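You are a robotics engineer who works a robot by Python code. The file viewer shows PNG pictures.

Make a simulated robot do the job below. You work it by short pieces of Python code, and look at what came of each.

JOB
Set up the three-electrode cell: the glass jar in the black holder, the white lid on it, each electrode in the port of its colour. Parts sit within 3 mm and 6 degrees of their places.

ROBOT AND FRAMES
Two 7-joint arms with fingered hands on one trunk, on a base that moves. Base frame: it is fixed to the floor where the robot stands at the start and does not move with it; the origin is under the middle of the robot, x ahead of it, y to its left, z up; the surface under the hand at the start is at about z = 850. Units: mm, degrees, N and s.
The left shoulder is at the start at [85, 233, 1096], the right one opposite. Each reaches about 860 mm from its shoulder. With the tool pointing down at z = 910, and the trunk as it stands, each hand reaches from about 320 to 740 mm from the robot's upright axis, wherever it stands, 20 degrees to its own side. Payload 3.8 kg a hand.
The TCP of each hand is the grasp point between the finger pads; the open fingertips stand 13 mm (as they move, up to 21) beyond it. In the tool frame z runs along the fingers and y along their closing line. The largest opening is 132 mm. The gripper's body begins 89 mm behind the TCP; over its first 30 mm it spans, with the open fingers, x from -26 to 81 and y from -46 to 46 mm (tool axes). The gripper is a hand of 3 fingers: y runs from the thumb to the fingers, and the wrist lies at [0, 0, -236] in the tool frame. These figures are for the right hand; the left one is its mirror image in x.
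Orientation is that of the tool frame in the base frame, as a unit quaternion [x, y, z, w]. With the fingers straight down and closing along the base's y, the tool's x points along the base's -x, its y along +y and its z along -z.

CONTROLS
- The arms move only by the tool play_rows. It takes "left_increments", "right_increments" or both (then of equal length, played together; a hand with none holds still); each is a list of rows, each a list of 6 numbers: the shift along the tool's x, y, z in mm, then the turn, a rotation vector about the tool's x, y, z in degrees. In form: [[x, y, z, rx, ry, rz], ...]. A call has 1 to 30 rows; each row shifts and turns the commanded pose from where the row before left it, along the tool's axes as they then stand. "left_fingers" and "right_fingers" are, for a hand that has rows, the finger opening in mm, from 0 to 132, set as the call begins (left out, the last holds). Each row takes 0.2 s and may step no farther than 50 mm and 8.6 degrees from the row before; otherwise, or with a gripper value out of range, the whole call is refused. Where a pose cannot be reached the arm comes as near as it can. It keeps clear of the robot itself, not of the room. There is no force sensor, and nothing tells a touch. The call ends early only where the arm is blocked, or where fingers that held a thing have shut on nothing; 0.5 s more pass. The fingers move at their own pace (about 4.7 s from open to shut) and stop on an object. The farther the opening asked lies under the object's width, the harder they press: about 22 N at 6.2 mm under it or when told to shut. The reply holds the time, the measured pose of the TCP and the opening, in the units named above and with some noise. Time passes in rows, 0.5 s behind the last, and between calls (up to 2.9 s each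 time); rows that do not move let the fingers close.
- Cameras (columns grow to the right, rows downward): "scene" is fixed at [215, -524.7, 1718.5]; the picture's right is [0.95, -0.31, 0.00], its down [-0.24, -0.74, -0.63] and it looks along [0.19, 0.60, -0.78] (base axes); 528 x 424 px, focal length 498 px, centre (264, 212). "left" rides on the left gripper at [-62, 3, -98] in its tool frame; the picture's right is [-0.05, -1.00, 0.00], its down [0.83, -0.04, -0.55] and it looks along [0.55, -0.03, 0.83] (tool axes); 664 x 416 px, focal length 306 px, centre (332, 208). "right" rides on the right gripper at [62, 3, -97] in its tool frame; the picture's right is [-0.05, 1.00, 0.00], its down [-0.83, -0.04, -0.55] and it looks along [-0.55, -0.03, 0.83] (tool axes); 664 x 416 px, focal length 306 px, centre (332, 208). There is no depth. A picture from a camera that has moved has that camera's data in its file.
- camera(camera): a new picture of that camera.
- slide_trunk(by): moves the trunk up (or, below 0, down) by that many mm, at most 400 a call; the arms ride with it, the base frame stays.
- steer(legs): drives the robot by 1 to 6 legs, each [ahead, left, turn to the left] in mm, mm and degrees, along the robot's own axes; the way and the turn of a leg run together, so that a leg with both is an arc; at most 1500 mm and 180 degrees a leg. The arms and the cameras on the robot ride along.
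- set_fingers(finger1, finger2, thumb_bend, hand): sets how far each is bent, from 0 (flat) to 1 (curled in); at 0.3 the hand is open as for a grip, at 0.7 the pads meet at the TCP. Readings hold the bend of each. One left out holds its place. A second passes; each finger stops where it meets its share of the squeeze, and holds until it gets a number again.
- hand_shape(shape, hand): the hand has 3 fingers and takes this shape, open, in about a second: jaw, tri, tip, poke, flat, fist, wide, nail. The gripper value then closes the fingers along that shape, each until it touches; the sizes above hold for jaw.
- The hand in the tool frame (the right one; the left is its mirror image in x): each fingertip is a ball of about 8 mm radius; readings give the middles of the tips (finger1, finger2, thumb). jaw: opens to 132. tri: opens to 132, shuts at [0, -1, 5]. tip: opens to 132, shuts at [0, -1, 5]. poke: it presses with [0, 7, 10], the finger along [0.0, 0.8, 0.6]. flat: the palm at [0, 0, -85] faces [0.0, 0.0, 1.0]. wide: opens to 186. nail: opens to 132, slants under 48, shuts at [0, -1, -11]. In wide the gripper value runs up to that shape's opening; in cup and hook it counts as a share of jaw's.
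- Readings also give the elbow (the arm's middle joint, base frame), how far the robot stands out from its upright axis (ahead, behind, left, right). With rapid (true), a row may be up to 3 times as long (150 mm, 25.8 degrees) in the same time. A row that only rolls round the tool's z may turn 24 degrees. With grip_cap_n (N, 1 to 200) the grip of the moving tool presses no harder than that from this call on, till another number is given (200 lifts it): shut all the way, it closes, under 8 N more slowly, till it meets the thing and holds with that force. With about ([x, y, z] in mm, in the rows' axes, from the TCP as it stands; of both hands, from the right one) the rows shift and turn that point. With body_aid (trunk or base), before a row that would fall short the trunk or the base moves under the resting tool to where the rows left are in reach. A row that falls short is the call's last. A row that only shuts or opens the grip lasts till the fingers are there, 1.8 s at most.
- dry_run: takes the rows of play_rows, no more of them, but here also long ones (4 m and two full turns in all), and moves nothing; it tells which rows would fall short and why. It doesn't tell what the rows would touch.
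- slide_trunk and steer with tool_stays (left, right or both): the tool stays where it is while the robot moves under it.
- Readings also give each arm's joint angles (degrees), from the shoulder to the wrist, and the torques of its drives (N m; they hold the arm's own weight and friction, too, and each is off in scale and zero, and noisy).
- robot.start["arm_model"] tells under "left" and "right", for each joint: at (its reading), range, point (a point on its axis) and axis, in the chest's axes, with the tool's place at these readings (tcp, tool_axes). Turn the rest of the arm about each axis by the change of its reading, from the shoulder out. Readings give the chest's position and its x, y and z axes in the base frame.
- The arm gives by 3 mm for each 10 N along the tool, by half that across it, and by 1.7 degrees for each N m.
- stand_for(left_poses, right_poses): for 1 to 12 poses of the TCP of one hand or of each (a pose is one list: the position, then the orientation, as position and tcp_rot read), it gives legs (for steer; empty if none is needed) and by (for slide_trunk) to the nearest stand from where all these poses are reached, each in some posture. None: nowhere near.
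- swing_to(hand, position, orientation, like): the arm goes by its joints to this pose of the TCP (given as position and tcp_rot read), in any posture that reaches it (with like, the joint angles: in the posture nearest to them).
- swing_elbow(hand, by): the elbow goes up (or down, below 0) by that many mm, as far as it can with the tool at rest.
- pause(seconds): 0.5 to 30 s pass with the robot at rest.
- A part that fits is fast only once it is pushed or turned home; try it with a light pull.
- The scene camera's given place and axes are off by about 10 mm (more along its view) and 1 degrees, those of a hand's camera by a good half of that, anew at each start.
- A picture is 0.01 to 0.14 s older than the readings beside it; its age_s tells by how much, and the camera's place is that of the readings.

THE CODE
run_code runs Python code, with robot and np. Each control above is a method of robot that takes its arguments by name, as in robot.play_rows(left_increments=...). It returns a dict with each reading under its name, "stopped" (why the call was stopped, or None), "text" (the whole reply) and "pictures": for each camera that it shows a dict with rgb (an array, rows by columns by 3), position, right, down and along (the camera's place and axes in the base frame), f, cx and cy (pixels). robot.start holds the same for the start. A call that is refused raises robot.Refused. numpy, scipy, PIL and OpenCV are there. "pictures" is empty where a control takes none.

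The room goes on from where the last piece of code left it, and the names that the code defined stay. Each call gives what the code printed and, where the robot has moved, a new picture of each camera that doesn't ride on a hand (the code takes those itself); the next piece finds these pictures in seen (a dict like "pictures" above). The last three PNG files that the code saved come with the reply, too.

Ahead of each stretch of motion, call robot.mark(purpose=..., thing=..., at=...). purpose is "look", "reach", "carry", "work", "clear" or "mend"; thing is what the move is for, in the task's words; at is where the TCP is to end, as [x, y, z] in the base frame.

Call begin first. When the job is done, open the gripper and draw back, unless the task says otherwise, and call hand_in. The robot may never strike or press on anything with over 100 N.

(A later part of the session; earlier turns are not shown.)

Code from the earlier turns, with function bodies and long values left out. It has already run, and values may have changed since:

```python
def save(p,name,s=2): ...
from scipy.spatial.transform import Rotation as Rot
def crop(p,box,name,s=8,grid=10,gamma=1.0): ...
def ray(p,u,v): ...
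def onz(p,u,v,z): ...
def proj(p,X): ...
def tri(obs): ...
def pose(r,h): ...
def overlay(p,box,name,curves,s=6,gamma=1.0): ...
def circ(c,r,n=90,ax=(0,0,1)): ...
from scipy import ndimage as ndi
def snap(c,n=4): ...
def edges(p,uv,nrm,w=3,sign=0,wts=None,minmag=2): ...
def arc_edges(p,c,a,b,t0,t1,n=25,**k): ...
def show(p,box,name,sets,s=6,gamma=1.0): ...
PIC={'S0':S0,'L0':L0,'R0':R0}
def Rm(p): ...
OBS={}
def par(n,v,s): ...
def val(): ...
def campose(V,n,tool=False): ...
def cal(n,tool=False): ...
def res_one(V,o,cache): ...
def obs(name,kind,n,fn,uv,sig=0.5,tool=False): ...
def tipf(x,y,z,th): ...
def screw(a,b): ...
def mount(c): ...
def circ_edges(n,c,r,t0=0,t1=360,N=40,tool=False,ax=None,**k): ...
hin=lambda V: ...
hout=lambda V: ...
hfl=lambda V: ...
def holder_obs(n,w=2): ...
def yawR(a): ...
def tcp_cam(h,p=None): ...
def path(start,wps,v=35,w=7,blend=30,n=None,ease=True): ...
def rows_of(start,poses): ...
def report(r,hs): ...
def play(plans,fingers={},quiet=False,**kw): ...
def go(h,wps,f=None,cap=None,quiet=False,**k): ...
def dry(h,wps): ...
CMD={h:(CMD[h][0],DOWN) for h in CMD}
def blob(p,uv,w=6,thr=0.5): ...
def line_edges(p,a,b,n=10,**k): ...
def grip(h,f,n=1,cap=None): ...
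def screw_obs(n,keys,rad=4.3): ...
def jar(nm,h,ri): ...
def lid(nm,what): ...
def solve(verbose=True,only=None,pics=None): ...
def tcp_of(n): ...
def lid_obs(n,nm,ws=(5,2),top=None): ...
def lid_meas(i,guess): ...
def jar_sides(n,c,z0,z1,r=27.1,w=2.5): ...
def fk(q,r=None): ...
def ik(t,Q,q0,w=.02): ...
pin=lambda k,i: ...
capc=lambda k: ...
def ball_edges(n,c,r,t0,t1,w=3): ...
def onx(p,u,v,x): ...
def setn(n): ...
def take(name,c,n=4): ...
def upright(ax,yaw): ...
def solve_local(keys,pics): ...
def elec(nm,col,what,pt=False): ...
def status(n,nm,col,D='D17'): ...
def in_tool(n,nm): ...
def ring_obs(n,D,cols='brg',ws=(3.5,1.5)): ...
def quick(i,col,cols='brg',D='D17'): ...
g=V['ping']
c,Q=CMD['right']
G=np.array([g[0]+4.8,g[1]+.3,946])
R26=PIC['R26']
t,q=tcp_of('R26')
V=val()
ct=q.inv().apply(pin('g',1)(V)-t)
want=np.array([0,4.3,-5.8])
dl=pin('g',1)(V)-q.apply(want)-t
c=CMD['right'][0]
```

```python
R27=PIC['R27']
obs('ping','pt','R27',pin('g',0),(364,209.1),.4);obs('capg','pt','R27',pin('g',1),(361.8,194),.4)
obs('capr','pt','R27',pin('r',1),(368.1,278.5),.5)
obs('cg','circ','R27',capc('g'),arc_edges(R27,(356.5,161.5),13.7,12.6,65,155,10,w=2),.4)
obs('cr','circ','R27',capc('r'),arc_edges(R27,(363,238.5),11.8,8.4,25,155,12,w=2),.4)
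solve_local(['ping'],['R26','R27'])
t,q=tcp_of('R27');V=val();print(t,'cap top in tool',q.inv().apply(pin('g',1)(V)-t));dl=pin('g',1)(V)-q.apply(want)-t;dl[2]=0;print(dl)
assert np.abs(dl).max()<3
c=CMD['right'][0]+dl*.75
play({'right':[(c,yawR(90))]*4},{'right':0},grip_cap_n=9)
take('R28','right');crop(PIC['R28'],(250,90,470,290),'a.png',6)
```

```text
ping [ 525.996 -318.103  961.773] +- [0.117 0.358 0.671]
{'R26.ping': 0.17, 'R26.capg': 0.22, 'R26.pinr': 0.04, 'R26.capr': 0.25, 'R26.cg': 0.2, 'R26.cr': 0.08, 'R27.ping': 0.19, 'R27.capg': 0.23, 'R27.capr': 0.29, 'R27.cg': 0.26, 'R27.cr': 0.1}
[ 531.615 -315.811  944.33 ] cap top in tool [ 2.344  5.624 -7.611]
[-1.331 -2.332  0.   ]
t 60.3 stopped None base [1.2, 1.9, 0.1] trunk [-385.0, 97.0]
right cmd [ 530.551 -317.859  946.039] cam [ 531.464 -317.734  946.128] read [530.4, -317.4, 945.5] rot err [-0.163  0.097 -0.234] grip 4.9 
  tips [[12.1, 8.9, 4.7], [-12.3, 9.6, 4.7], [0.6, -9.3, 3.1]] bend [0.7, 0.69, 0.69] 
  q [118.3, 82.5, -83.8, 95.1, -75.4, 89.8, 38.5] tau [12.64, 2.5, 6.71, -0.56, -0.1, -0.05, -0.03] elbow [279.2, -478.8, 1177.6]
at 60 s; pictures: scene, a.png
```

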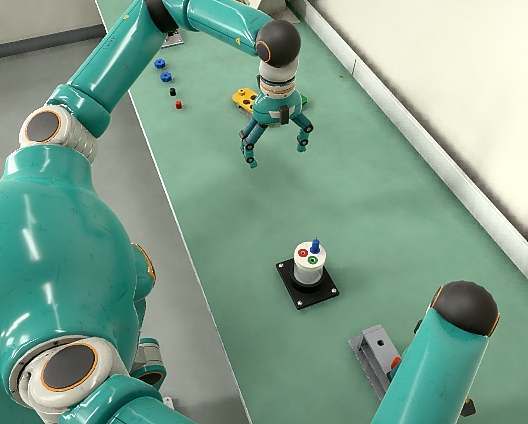

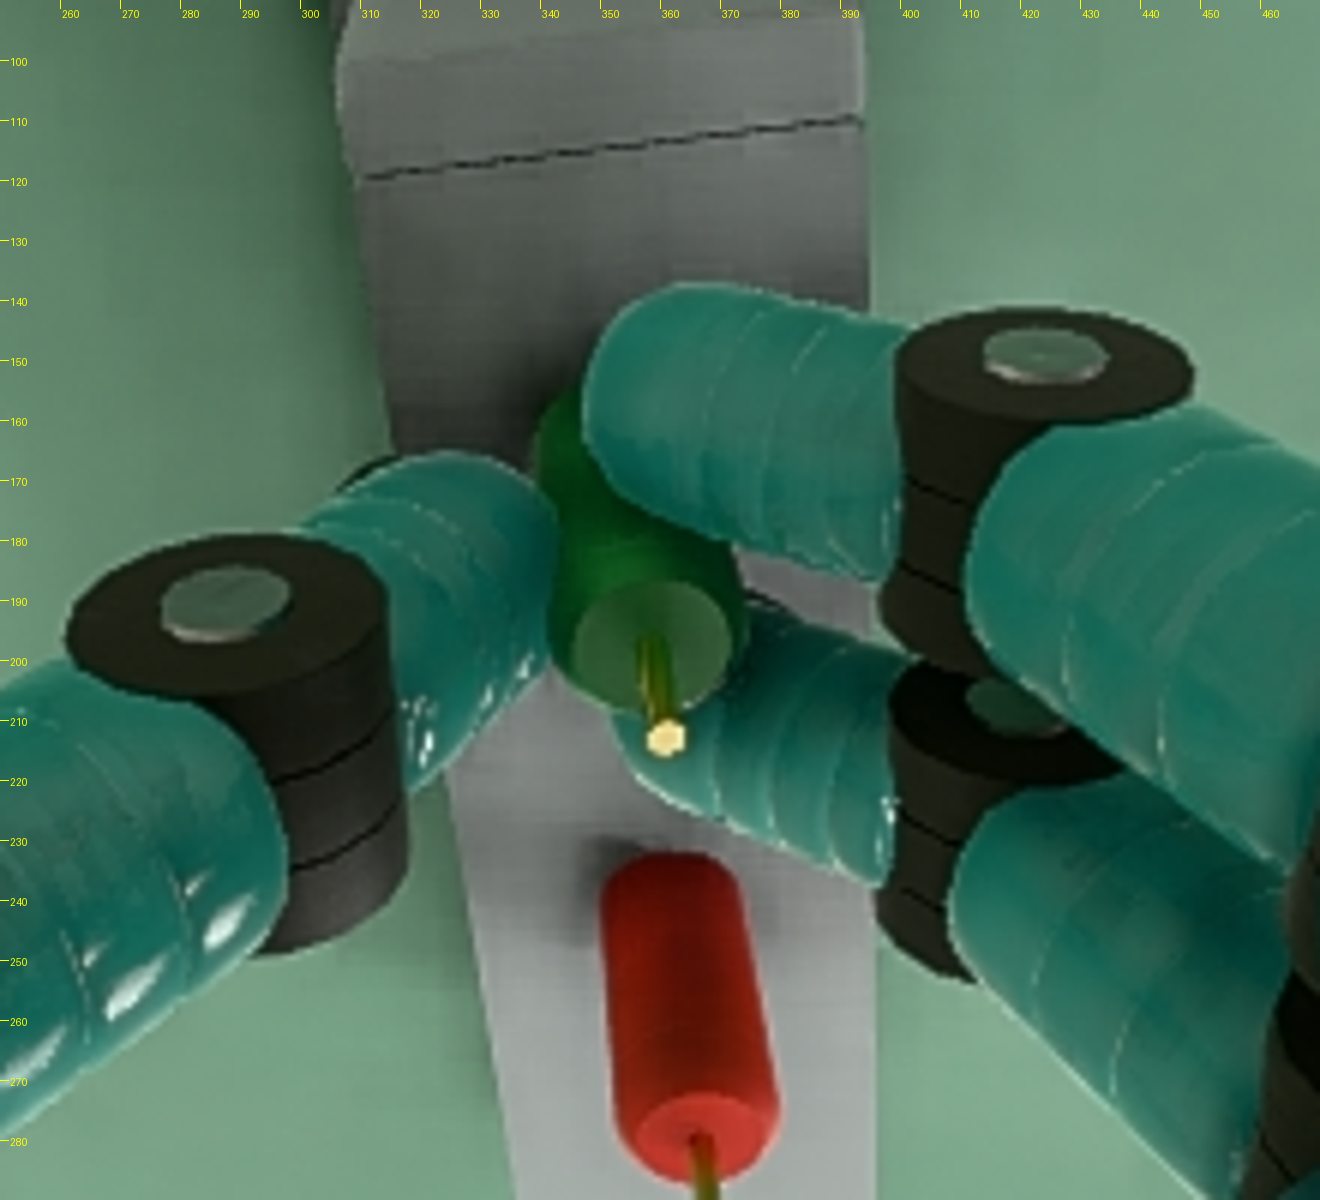

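```python
par('D26',val()['D17']+[.8,0,0,0,0,0],np.array([1,1,.15,.002,.002,2]))
screw_obs('L26',['++','-+'],4.2);ring_obs('L26','D26','r',(2.5,1.5));ring_obs('S26','D26','rg',(1.5,1.2));solve_local(['D26'],['L26','S26'])
pg_=lid('D26','g')(val())[0];T=pg_+[4.2,-.3,0];T[2]=1037;print(T)
robot.mark(purpose='carry',thing='green electrode',at=[float(T[0]),float(T[1]),963])
c=CMD['right'][0]
up=[(c+[0,0,z],yawR(90)) for z in(4,12,24,38,53,69)]
rest=path(up[-1],[((c[0],c[1],1066),yawR(90)),((T[0],T[1],1062),yawR(90))],v=24,blend=22,ease=False)[:-1]
rest+=path(rest[-1],[((T[0],T[1],1062),yawR(90)),(T,yawR(90))],v=12,blend=15,ease=False)
play({'right':up+rest})
take('R29','right');take('L29','left');crop(PIC['R29'],(250,40,470,250),'a.png',6);crop(PIC['L29'],(275,290,385,416),'b.png',9)
```

```text
L26 ++ [351.693 237.593] [ 0.713 -1.164]
L26 -+ [284.531 238.557] [-0.672 -1.079]
D26 [469.271 -34.484 940.88   -0.     -0.001  28.741] +- [0.235 0.294 0.138 0.002 0.002 1.079]
{'L26.s++': 0.6, 'L26.s-+': 0.41, 'L26.pr': 0.29, 'S26.pr': 0.13, 'S26.pg': 0.17}
[ 473.157  -48.282 1037.   ]
t 65.5 stopped None base [1.2, 1.9, 0.1] trunk [-385.0, 97.0]
right cmd [ 473.157  -48.282 1037.   ] cam [ 473.306  -47.964 1036.02 ] read [473.9, -48.5, 1037.1] rot err [-0.249  0.039 -0.212] grip 2.8 
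  tips [[12.1, 8.9, 4.7], [-12.3, 9.6, 4.7], [0.1, -8.9, 4.7]] bend [0.7, 0.69, 0.7] 
  q [135.7, 51.6, -80.1, 94.3, -65.3, 95.0, 73.5] tau [14.73, 3.88, 6.58, -1.02, -0.15, -0.03, 0.0] elbow [364.1, -323.0, 1235.6]
at 65 s; pictures: scene, a.png, b.png
```

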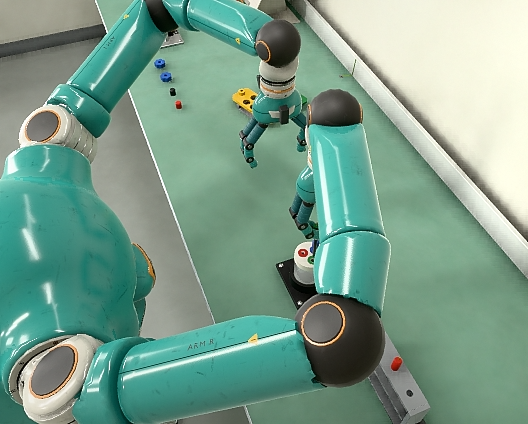

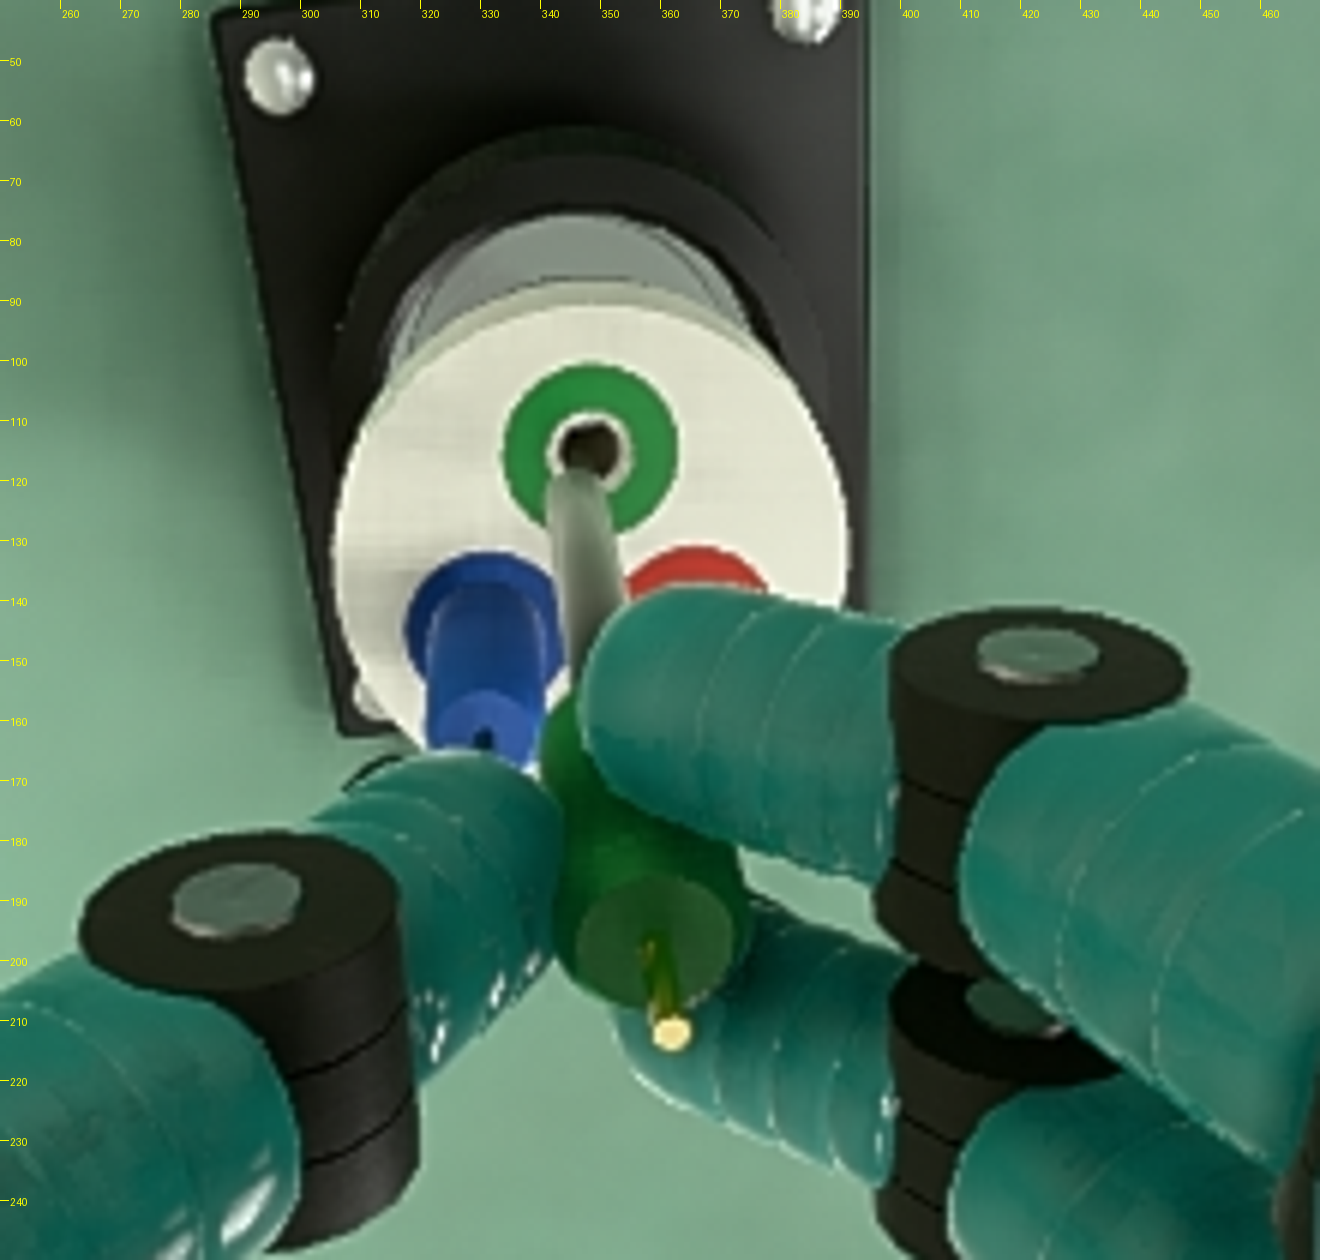

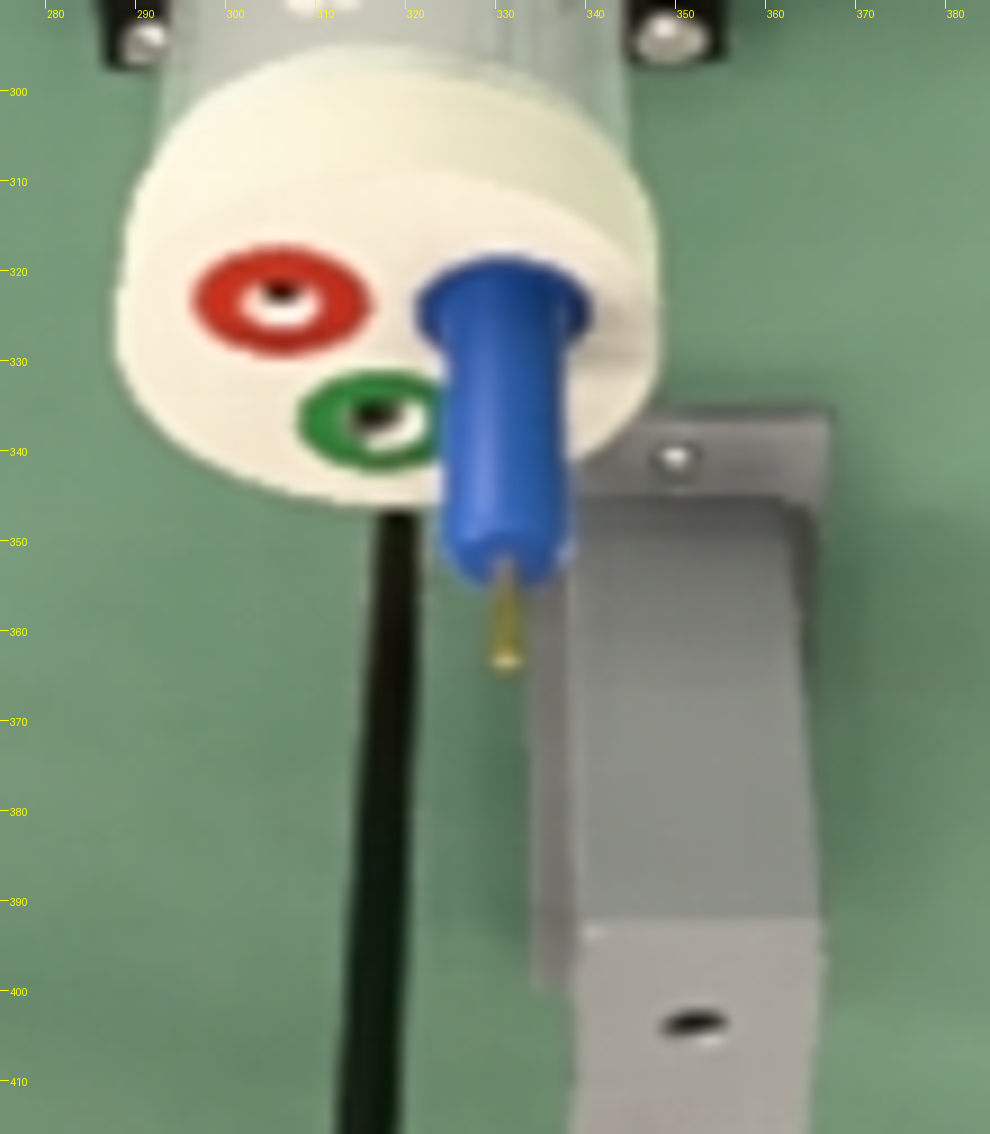

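```python
R29,L29=PIC['R29'],PIC['L29']
par('Stg',[60,2.7],np.array([4,.5]));par('E29',[*(pg_+[0,0,12]),0,0],np.array([5,5,8,.05,.05]))
screw_obs('R29',['+-','--'],4.2);screw_obs('L29',['++','-+'],4.2);solve_local([],['R29','L29'])
ring_obs('R29','D26','gb',(2,1.5));ring_obs('L29','D26','rgb',(2,1.5))
obs('pin','pt','R29',elec('E29','g','pin',1),(361.9,212),.4);obs('ct','circ','R29',elec('E29','g','capt'),arc_edges(R29,(359,197),13,11.2,0,345,24,w=1.5,minmag=1),.4)
obs('tip','circ','R29',elec('E29','g','tip'),[(346.3,117.8)],.5)
e1=np.r_[line_edges(R29,(341.2,124),(343.5,146),10,w=1.5),line_edges(R29,(351.5,123),(354,135),8,w=1.5)];obs('stem','cyl','R29',elec('E29','g','stem'),e1,.4)
obs('tip','circ','L29',elec('E29','g','tip'),[(319.3,346.5)],.5)
e2=np.r_[line_edges(L29,(316.5,351),(312.3,413),12,w=1.5),line_edges(L29,(322,357),(319.8,413),12,w=1.5)];obs('stem','cyl','L29',elec('E29','g','stem'),e2,.4)
solve_local(['E29','Stg','D26'],['R29','L29','L26','S26'])
d=status('R29','E29','g','D26');ET=in_tool('R29','E29')
```

```text
R29 +- [296.485  52.79 ] [-0.13 -1.56]
R29 -- [384.391  40.788] [ 0.324 -1.856]
L29 ++ [351.733 237.487] [ 0.798 -1.2  ]
L29 -+ [284.655 238.579] [-0.554 -0.996]
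{'R29.s+-': 0.08, 'R29.s--': 0.17, 'L29.s++': 0.52, 'L29.s-+': 0.44}
E29 [470.939 -47.649 953.244  -0.022  -0.003] +- [0.193 0.357 0.493 0.002 0.008]
Stg [62.062  3.101] +- [1.186 0.079]
D26 [469.183 -34.665 940.899  -0.     -0.001  28.157] +- [0.161 0.179 0.128 0.002 0.002 0.348]
{'L26.s++': 0.59, 'L26.s-+': 0.42, 'L26.pr': 0.29, 'S26.pr': 0.13, 'S26.pg': 0.19, 'R29.s+-': 0.11, 'R29.s--': 0.11, 'L29.s++': 0.5, 'L29.s-+': 0.51, 'R29.pg': 0.17, 'R29.pb': 0.26, 'L29.pr': 0.28, 'L29.pg': 0.25, 'L29.pb': 0.19, 'R29.pin': 0.07, 'R29.ct': 0.46, 'R29.tip': 0.08, 'R29.stem': 0.34, 'L29.tip': 0.06, 'L29.stem': 0.41}
tcp [ 473.6    -47.22  1036.354] cmd [ 473.157  -48.282 1037.   ] tip - port [ 2.208  0.509 12.359] tilt deg [-1.288 -0.2  ] 
tip in tool [ 0.177  2.603 83.112] cap top in tool [ 0.789  4.696 -7.324]
at 65 s; pictures: none, as the robot has not moved
```

```python
def aim(n,nm,d,h):
    # new commanded pose: stem upright, tip on the port's axis, h above it
    t,q=tcp_of(n);E=val()[nm];Rc=Rot.from_rotvec([E[4],-E[3],0]);tipw=E[:3]-d+[0,0,h]
    t2=tipw+Rc.apply(t-E[:3]);c,Q=CMD['right'];return c+t2-t,Rc*Q
T,Q=aim('R29','E29',d,2);print(T)
go('right',[(T+[0,0,4],Q),(T,Q)],v=6,blend=2)
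d=quick(30,'g','g','D26')
```

```text
[ 472.817  -48.501 1026.559]
t 66.5 stopped None base [1.2, 1.9, 0.1] trunk [-385.0, 97.0]
right cmd [ 472.817  -48.501 1026.559] cam [ 472.429  -49.432 1026.153] read [472.8, -49.0, 1026.0] rot err [-0.199 -0.094 -0.263] grip 2.8 
  tips [[12.1, 8.9, 4.7], [-12.3, 9.6, 4.7], [0.1, -8.9, 4.7]] bend [0.7, 0.69, 0.7] 
  q [134.5, 51.4, -80.4, 94.4, -65.3, 94.6, 73.3] tau [15.01, 3.94, 6.24, -1.39, -0.08, -0.03, -0.08] elbow [366.6, -323.9, 1231.1]
{'R30.pg': 0.22}
tcp [ 473.341  -48.596 1025.972] cmd [ 472.817  -48.501 1026.559] tip-port [ 0.331 -1.122  2.046] tilt [-0.173 -0.021]
at 67 s; pictures: scene, a.png, b.png
```

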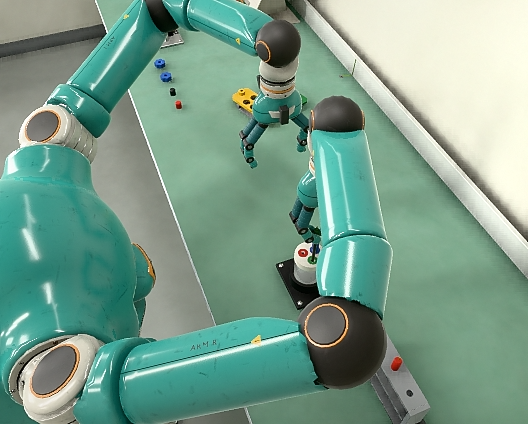

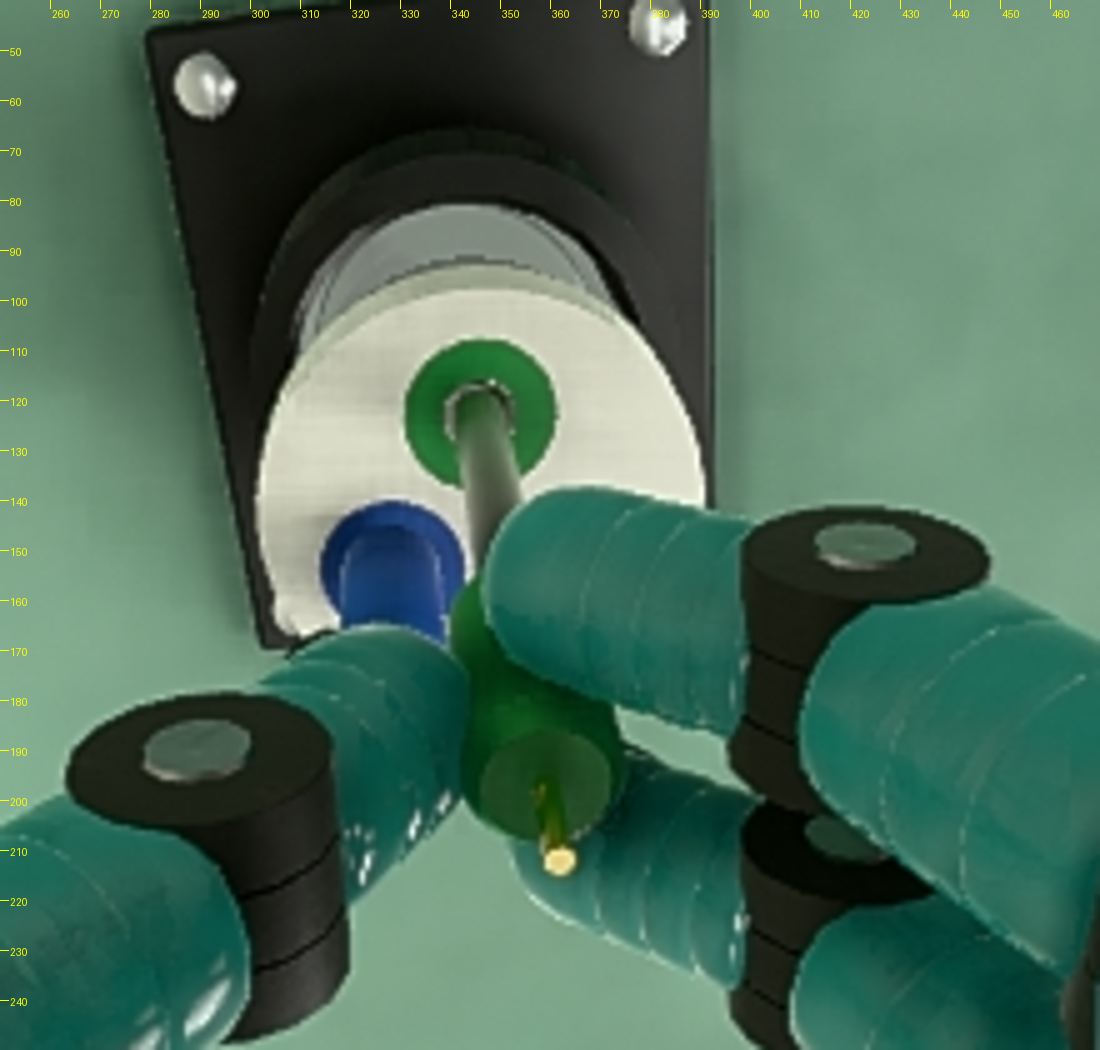

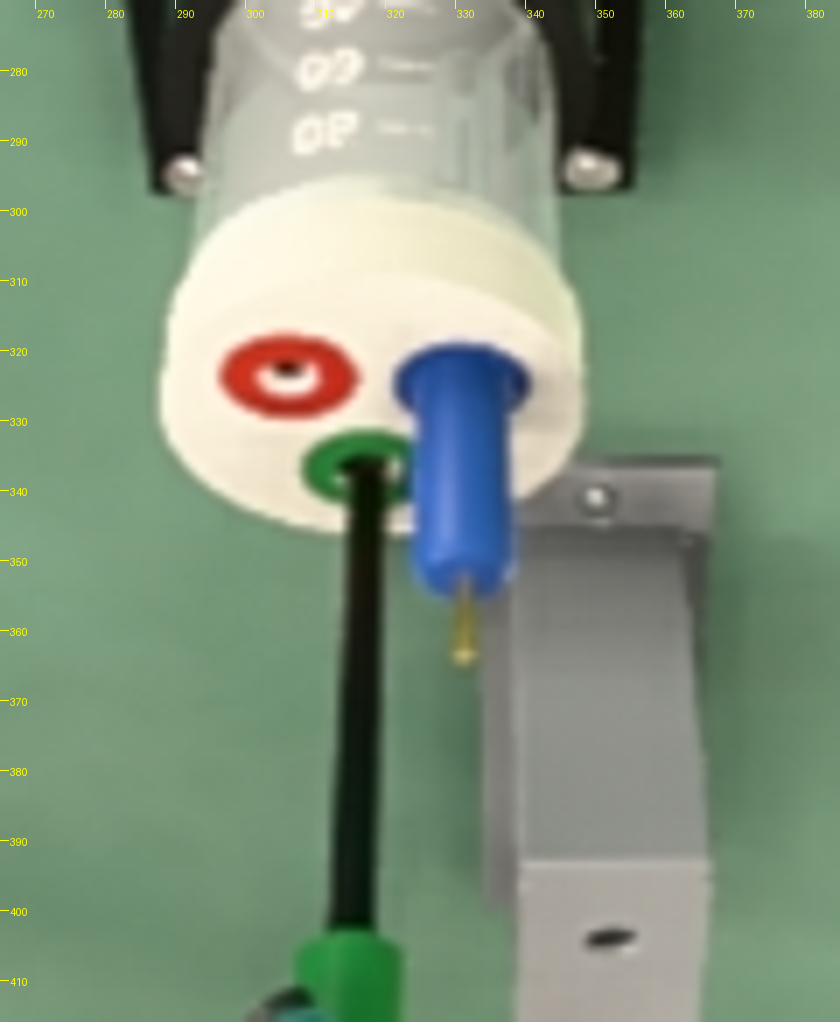

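```python
def pin_uv(n,uv0):
    p=PIC[n];u,v=int(uv0[0]),int(uv0[1]);w=14;a=p['f32'][v-w:v+w+1,u-w:u+w+1];g=np.minimum(a[...,0],a[...,1]*1.2)-.5*a[...,2]
    g=ndi.gaussian_filter(g,1.5);y,x=np.unravel_index(g.argmax(),g.shape);return np.array([u-w+x+.5,v-w+y+.5])
c,Q=CMD['right']
play({'right':[(c+[-.25,.8,z],Q) for z in(-.7,-2.5,-5,-8.5,-13)]})
d=quick(31,'g','g','D26');slip=pin_uv('R31',(362,212))-pin_uv('R30',(362,212));print('slip px',slip)
if np.abs(slip).max()<=1 and np.abs(d[:2]).max()<1 and d[2]<-9.5:
    c,Q=CMD['right']
    go('right',[(c+[-d[0]*.5-.2,-d[1]*.5+.1,-(62.1+d[2])-1],Q)],v=10)
    take('R32','right');take('L32','left');crop(PIC['R32'],(250,40,470,250),'a.png',5);crop(PIC['L32'],(265,270,385,416),'b.png',7)
    print(pin_uv('R32',(362,212)))
```

```text
t 67.9 stopped None base [1.2, 1.9, 0.1] trunk [-385.0, 97.0]
right cmd [ 472.567  -47.701 1013.559] cam [ 472.57   -47.553 1013.458] read [473.7, -48.1, 1013.0] rot err [-0.099 -0.181 -0.34 ] grip 2.8 
  tips [[12.1, 8.9, 4.7], [-12.3, 9.6, 4.7], [0.1, -8.9, 4.7]] bend [0.7, 0.69, 0.7] 
  q [133.4, 51.4, -80.8, 95.7, -66.3, 93.2, 74.1] tau [15.02, 3.6, 6.34, -1.0, -0.07, -0.05, -0.03] elbow [369.2, -325.4, 1224.6]
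{'R31.pg': 0.29}
tcp [ 472.783  -47.466 1013.105] cmd [ 472.567  -47.701 1013.559] tip-port [ -0.177   0.136 -10.824] tilt [-0.208 -0.106]
slip px [0. 0.]
t 69.8 stopped None base [1.2, 1.9, 0.1] trunk [-385.0, 97.0]
right cmd [472.455 -47.669 961.283] cam [472.118 -47.517 963.043] read [474.5, -49.5, 962.4] rot err [-0.011 -0.235 -0.36 ] grip 2.8 
  tips [[11.6, 8.5, 4.7], [-12.3, 9.6, 4.7], [-0.1, -7.3, 4.2]] bend [0.7, 0.69, 0.7] 
  q [128.7, 51.1, -82.6, 99.4, -70.7, 88.4, 75.7] tau [13.57, 3.24, 5.53, -0.29, -0.1, -0.2, -0.05] elbow [377.8, -327.0, 1199.7]
[361.5 212.5]
at 70 s; pictures: scene, a.png, b.png
```

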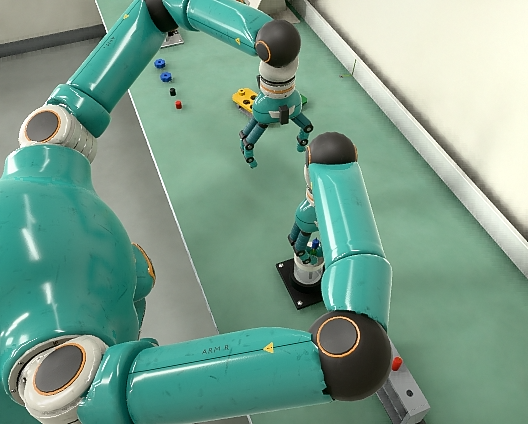

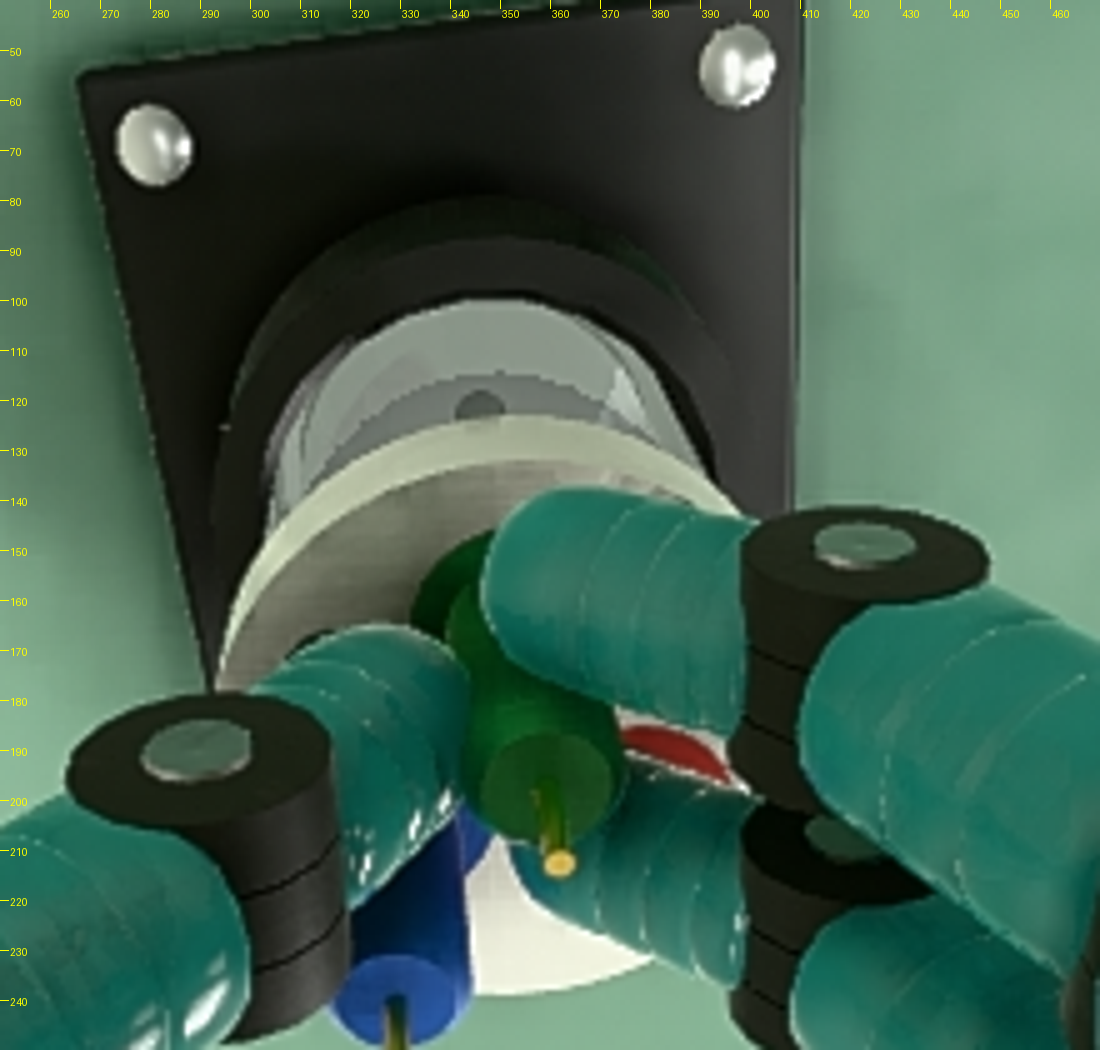

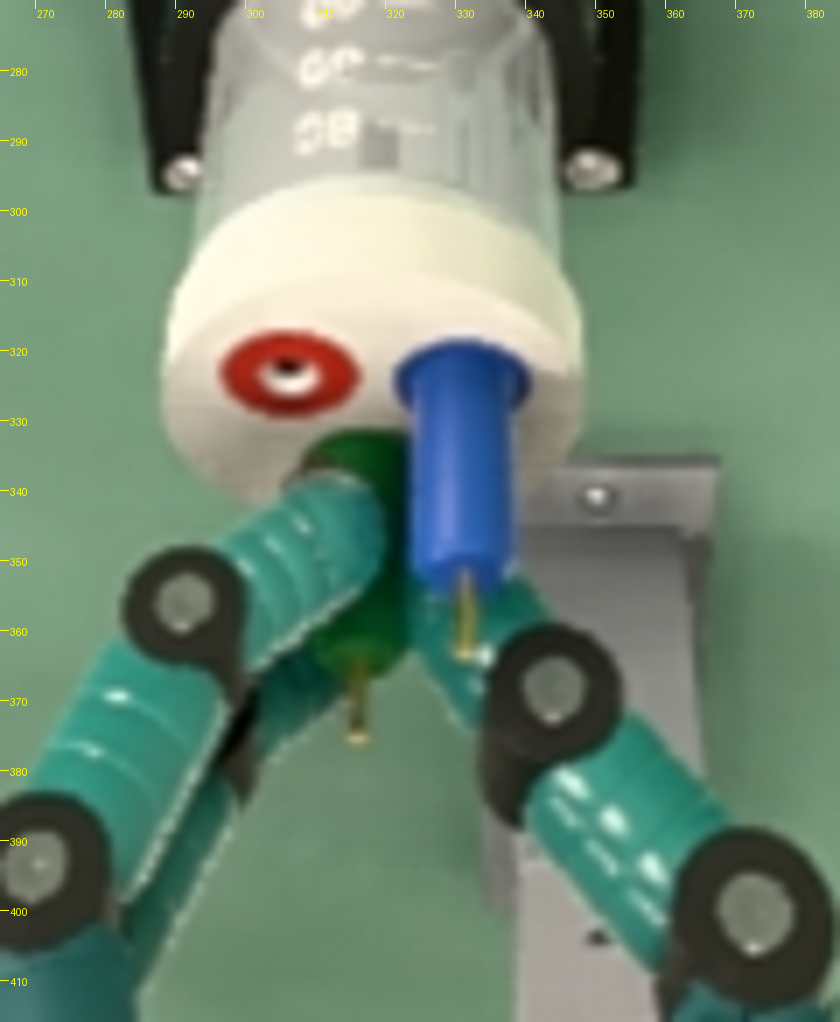

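```python
V=val();c,Q=CMD['right'];YR=58.3
robot.mark(purpose='clear',thing='green electrode',at=[472.5,-47.7,1003])
play({'right':[(c+[0,0,z],Q) for z in(.7,1.4,3,11,24,42)]},{'right':16},quiet=True)
wantr=np.array([0,4.4,.3]);G=pin('r',1)(V)-yawR(YR).apply(wantr)+[.3,0,.8];print(G)
robot.mark(purpose='reach',thing='red electrode',at=G.tolist())
go('right',[((480,-80,1020),yawR(87)),(G+[0,0,58],yawR(YR)),(G+[0,0,27],yawR(YR))],v=36,blend=28)
take('R33','right');take('L33','left');take('S33','scene');crop(PIC['R33'],(250,70,470,270),'a.png',6);crop(PIC['L33'],(265,250,385,400),'b.png',7);save(PIC['R33'],'right.png')
```

```text
[ 527.239 -274.854  952.23 ]
t 74.7 stopped None base [1.2, 1.9, 0.1] trunk [-385.0, 97.0]
right cmd [ 527.239 -274.854  979.23 ] cam [ 528.    -276.137  979.369] read [528.6, -276.4, 980.3] rot err [ 0.091  0.015 -0.037] grip 17.1 
  tips [[13.3, 16.3, 4.8], [-11.2, 16.1, 5.7], [0.0, -17.1, 3.7]] bend [0.65, 0.65, 0.65] 
  q [125.2, 78.9, -85.9, 95.4, -72.0, 92.0, 75.1] tau [13.34, 1.91, 6.57, -0.47, -0.1, -0.07, 0.0] elbow [293.7, -459.1, 1194.2]
at 75 s; pictures: scene, a.png, b.png, right.png
```

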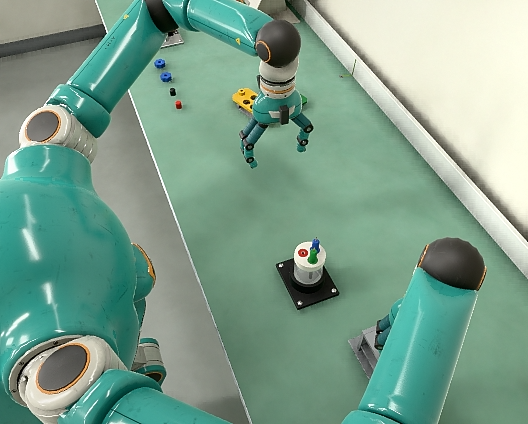

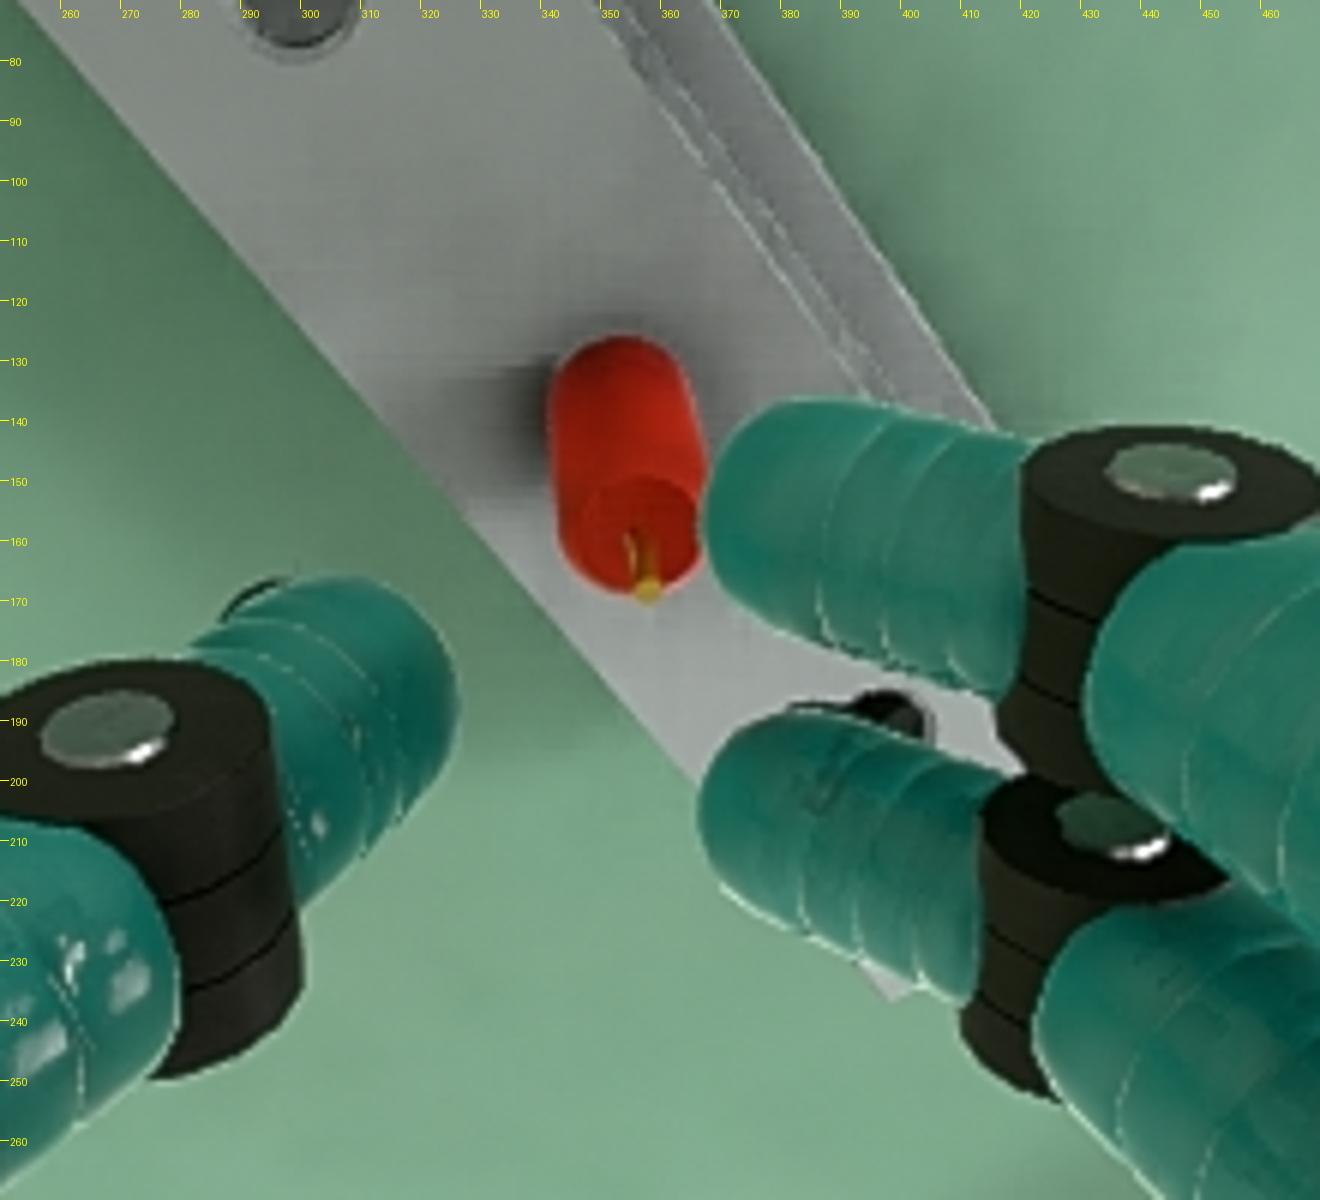

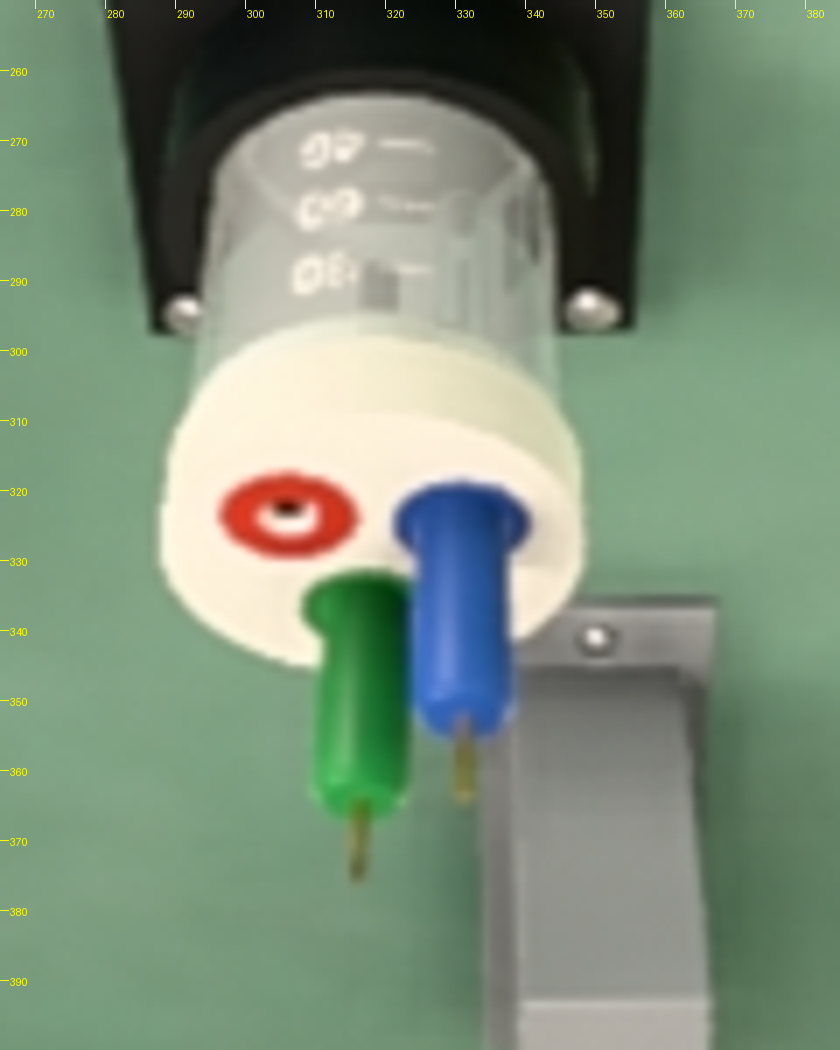

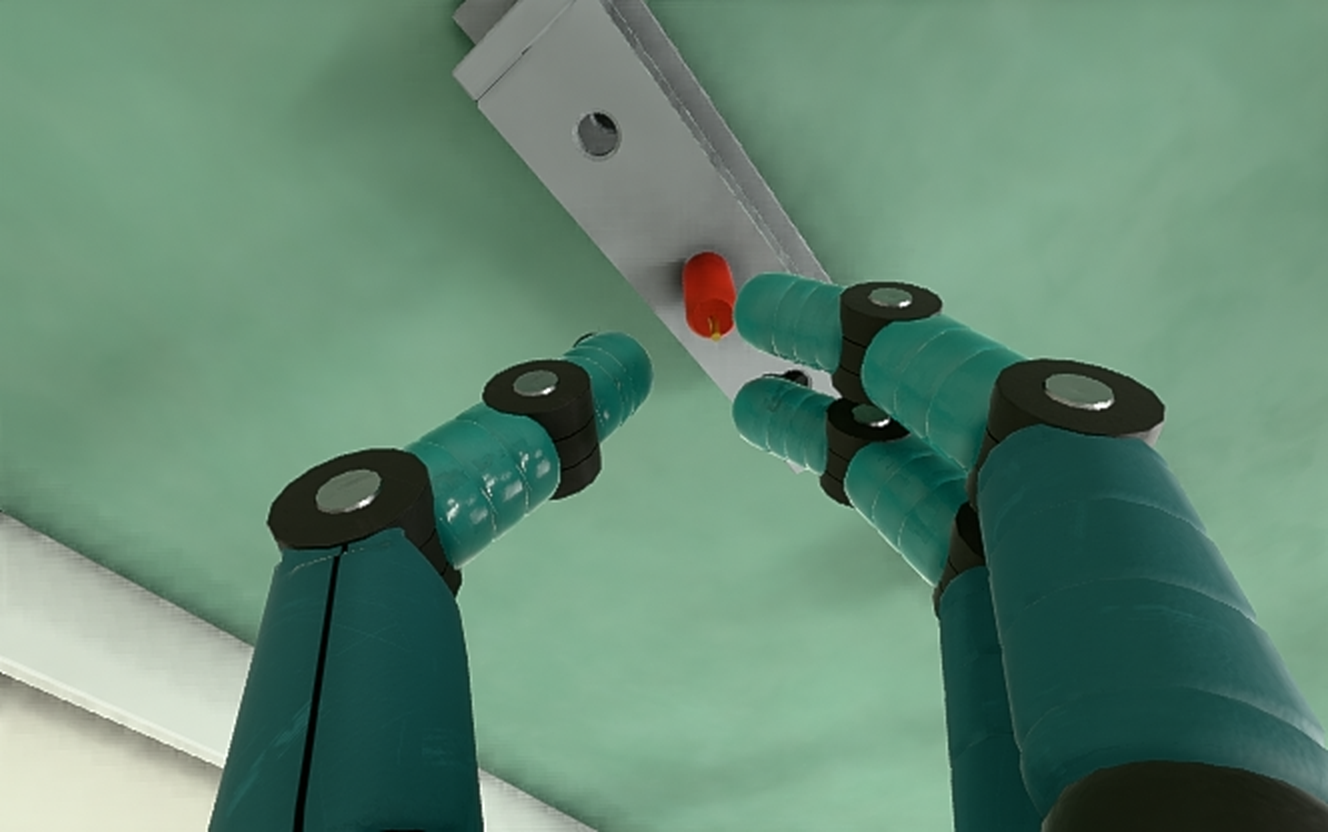

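```python
R33=PIC['R33'];V=val()
obs('pinr','pt','R33',pin('r',0),(358,168.3),.4)
capt=lambda k:(lambda V:(pin(k,1)(V),V['Ct'][0]))
obs('ct','circ','R33',capt('r'),arc_edges(R33,(356.5,159),10.2,9.7,0,345,24,w=1.5,minmag=1),.4)
obs('cr','circ','R33',capc('r'),arc_edges(R33,(353,137.3),11.7,11.4,25,155,12,w=2),.4)
solve_local([],['R33'])
t,q=tcp_of('R33');V=val();print(t,'cap top in tool',q.inv().apply(pin('r',1)(V)-t));dl=pin('r',1)(V)-q.apply(wantr)-t;print(dl)
assert np.abs(dl[:2]).max()<3
c=CMD['right'][0]
go('right',[(c+dl*[.5,.3,1],yawR(YR))],v=14)
take('R34','right');take('L34','left');crop(PIC['R34'],(250,60,470,260),'a.png',6)
```

```text
{'R33.pinr': 0.17, 'R33.ct': 0.49, 'R33.cr': 0.24}
[ 528.212 -275.709  979.765] cap top in tool [ 0.006  5.901 28.641]
[ -1.275   0.849 -28.34 ]
t 76.0 stopped None base [1.2, 1.9, 0.1] trunk [-385.0, 97.0]
right cmd [ 526.601 -274.6    950.89 ] cam [ 526.465 -275.532  951.799] read [526.9, -275.5, 951.3] rot err [0.114 0.036 0.091] grip 17.1 
  tips [[13.3, 16.3, 4.8], [-11.2, 16.1, 5.7], [0.0, -17.1, 3.7]] bend [0.65, 0.65, 0.65] 
  q [122.2, 79.1, -86.5, 97.7, -73.8, 88.5, 76.1] tau [13.21, 3.03, 6.57, -0.5, -0.09, -0.09, -0.03] elbow [296.9, -464.0, 1185.8]
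at 76 s; pictures: scene, a.png
```

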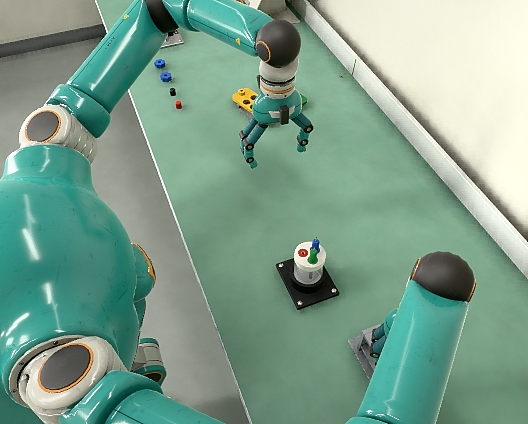

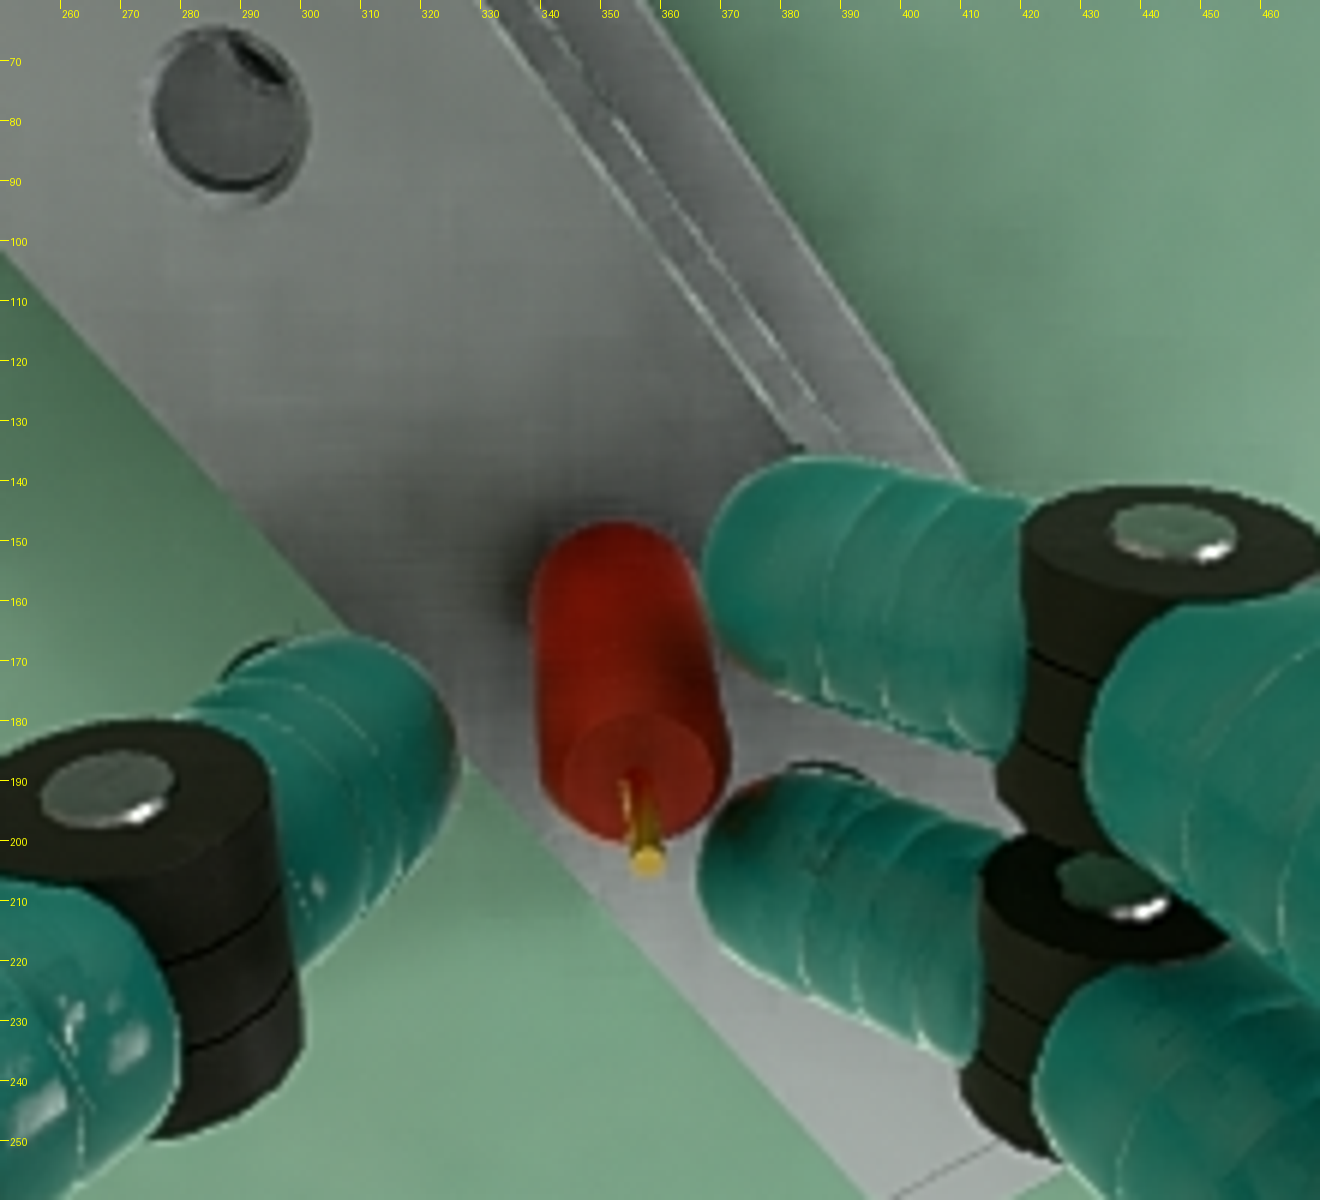

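```python
R34=PIC['R34']
obs('pinr','pt','R34',pin('r',0),(357.8,203.3),.4)
obs('ct','circ','R34',capt('r'),arc_edges(R34,(356.5,189.3),12.6,10.8,0,345,24,w=1.5,minmag=1),.4)
obs('cr','circ','R34',capc('r'),arc_edges(R34,(352.3,159.5),13.7,12.7,25,155,12,w=2),.4)
solve_local([],['R34'])
t,q=tcp_of('R34');V=val();ct=q.inv().apply(pin('r',1)(V)-t);print(t,'cap top in tool',ct)
assert np.abs(ct-wantr).max()<1.2
play({'right':[CMD['right']]*4},{'right':0},grip_cap_n=9)
take('R35','right');crop(PIC['R35'],(250,60,470,260),'a.png',6)
```

```text
{'R34.pinr': 0.1, 'R34.ct': 0.46, 'R34.cr': 0.25}
[ 526.537 -274.746  951.08 ] cap top in tool [-0.123  4.001 -0.041]
t 77.8 stopped None base [1.2, 1.9, 0.1] trunk [-385.0, 97.0]
right cmd [ 526.601 -274.6    950.89 ] cam [ 526.47  -275.461  952.021] read [526.9, -275.4, 951.5] rot err [0.153 0.032 0.102] grip 3.1 
  tips [[11.9, 9.4, 5.2], [-11.7, 7.8, 5.0], [0.1, -9.9, 3.5]] bend [0.69, 0.7, 0.69] 
  q [122.2, 79.1, -86.5, 97.7, -73.7, 88.5, 76.1] tau [13.3, 2.37, 6.69, -0.61, -0.08, 0.0, -0.04] elbow [296.9, -464.0, 1185.8]
at 78 s; pictures: scene, a.png
```

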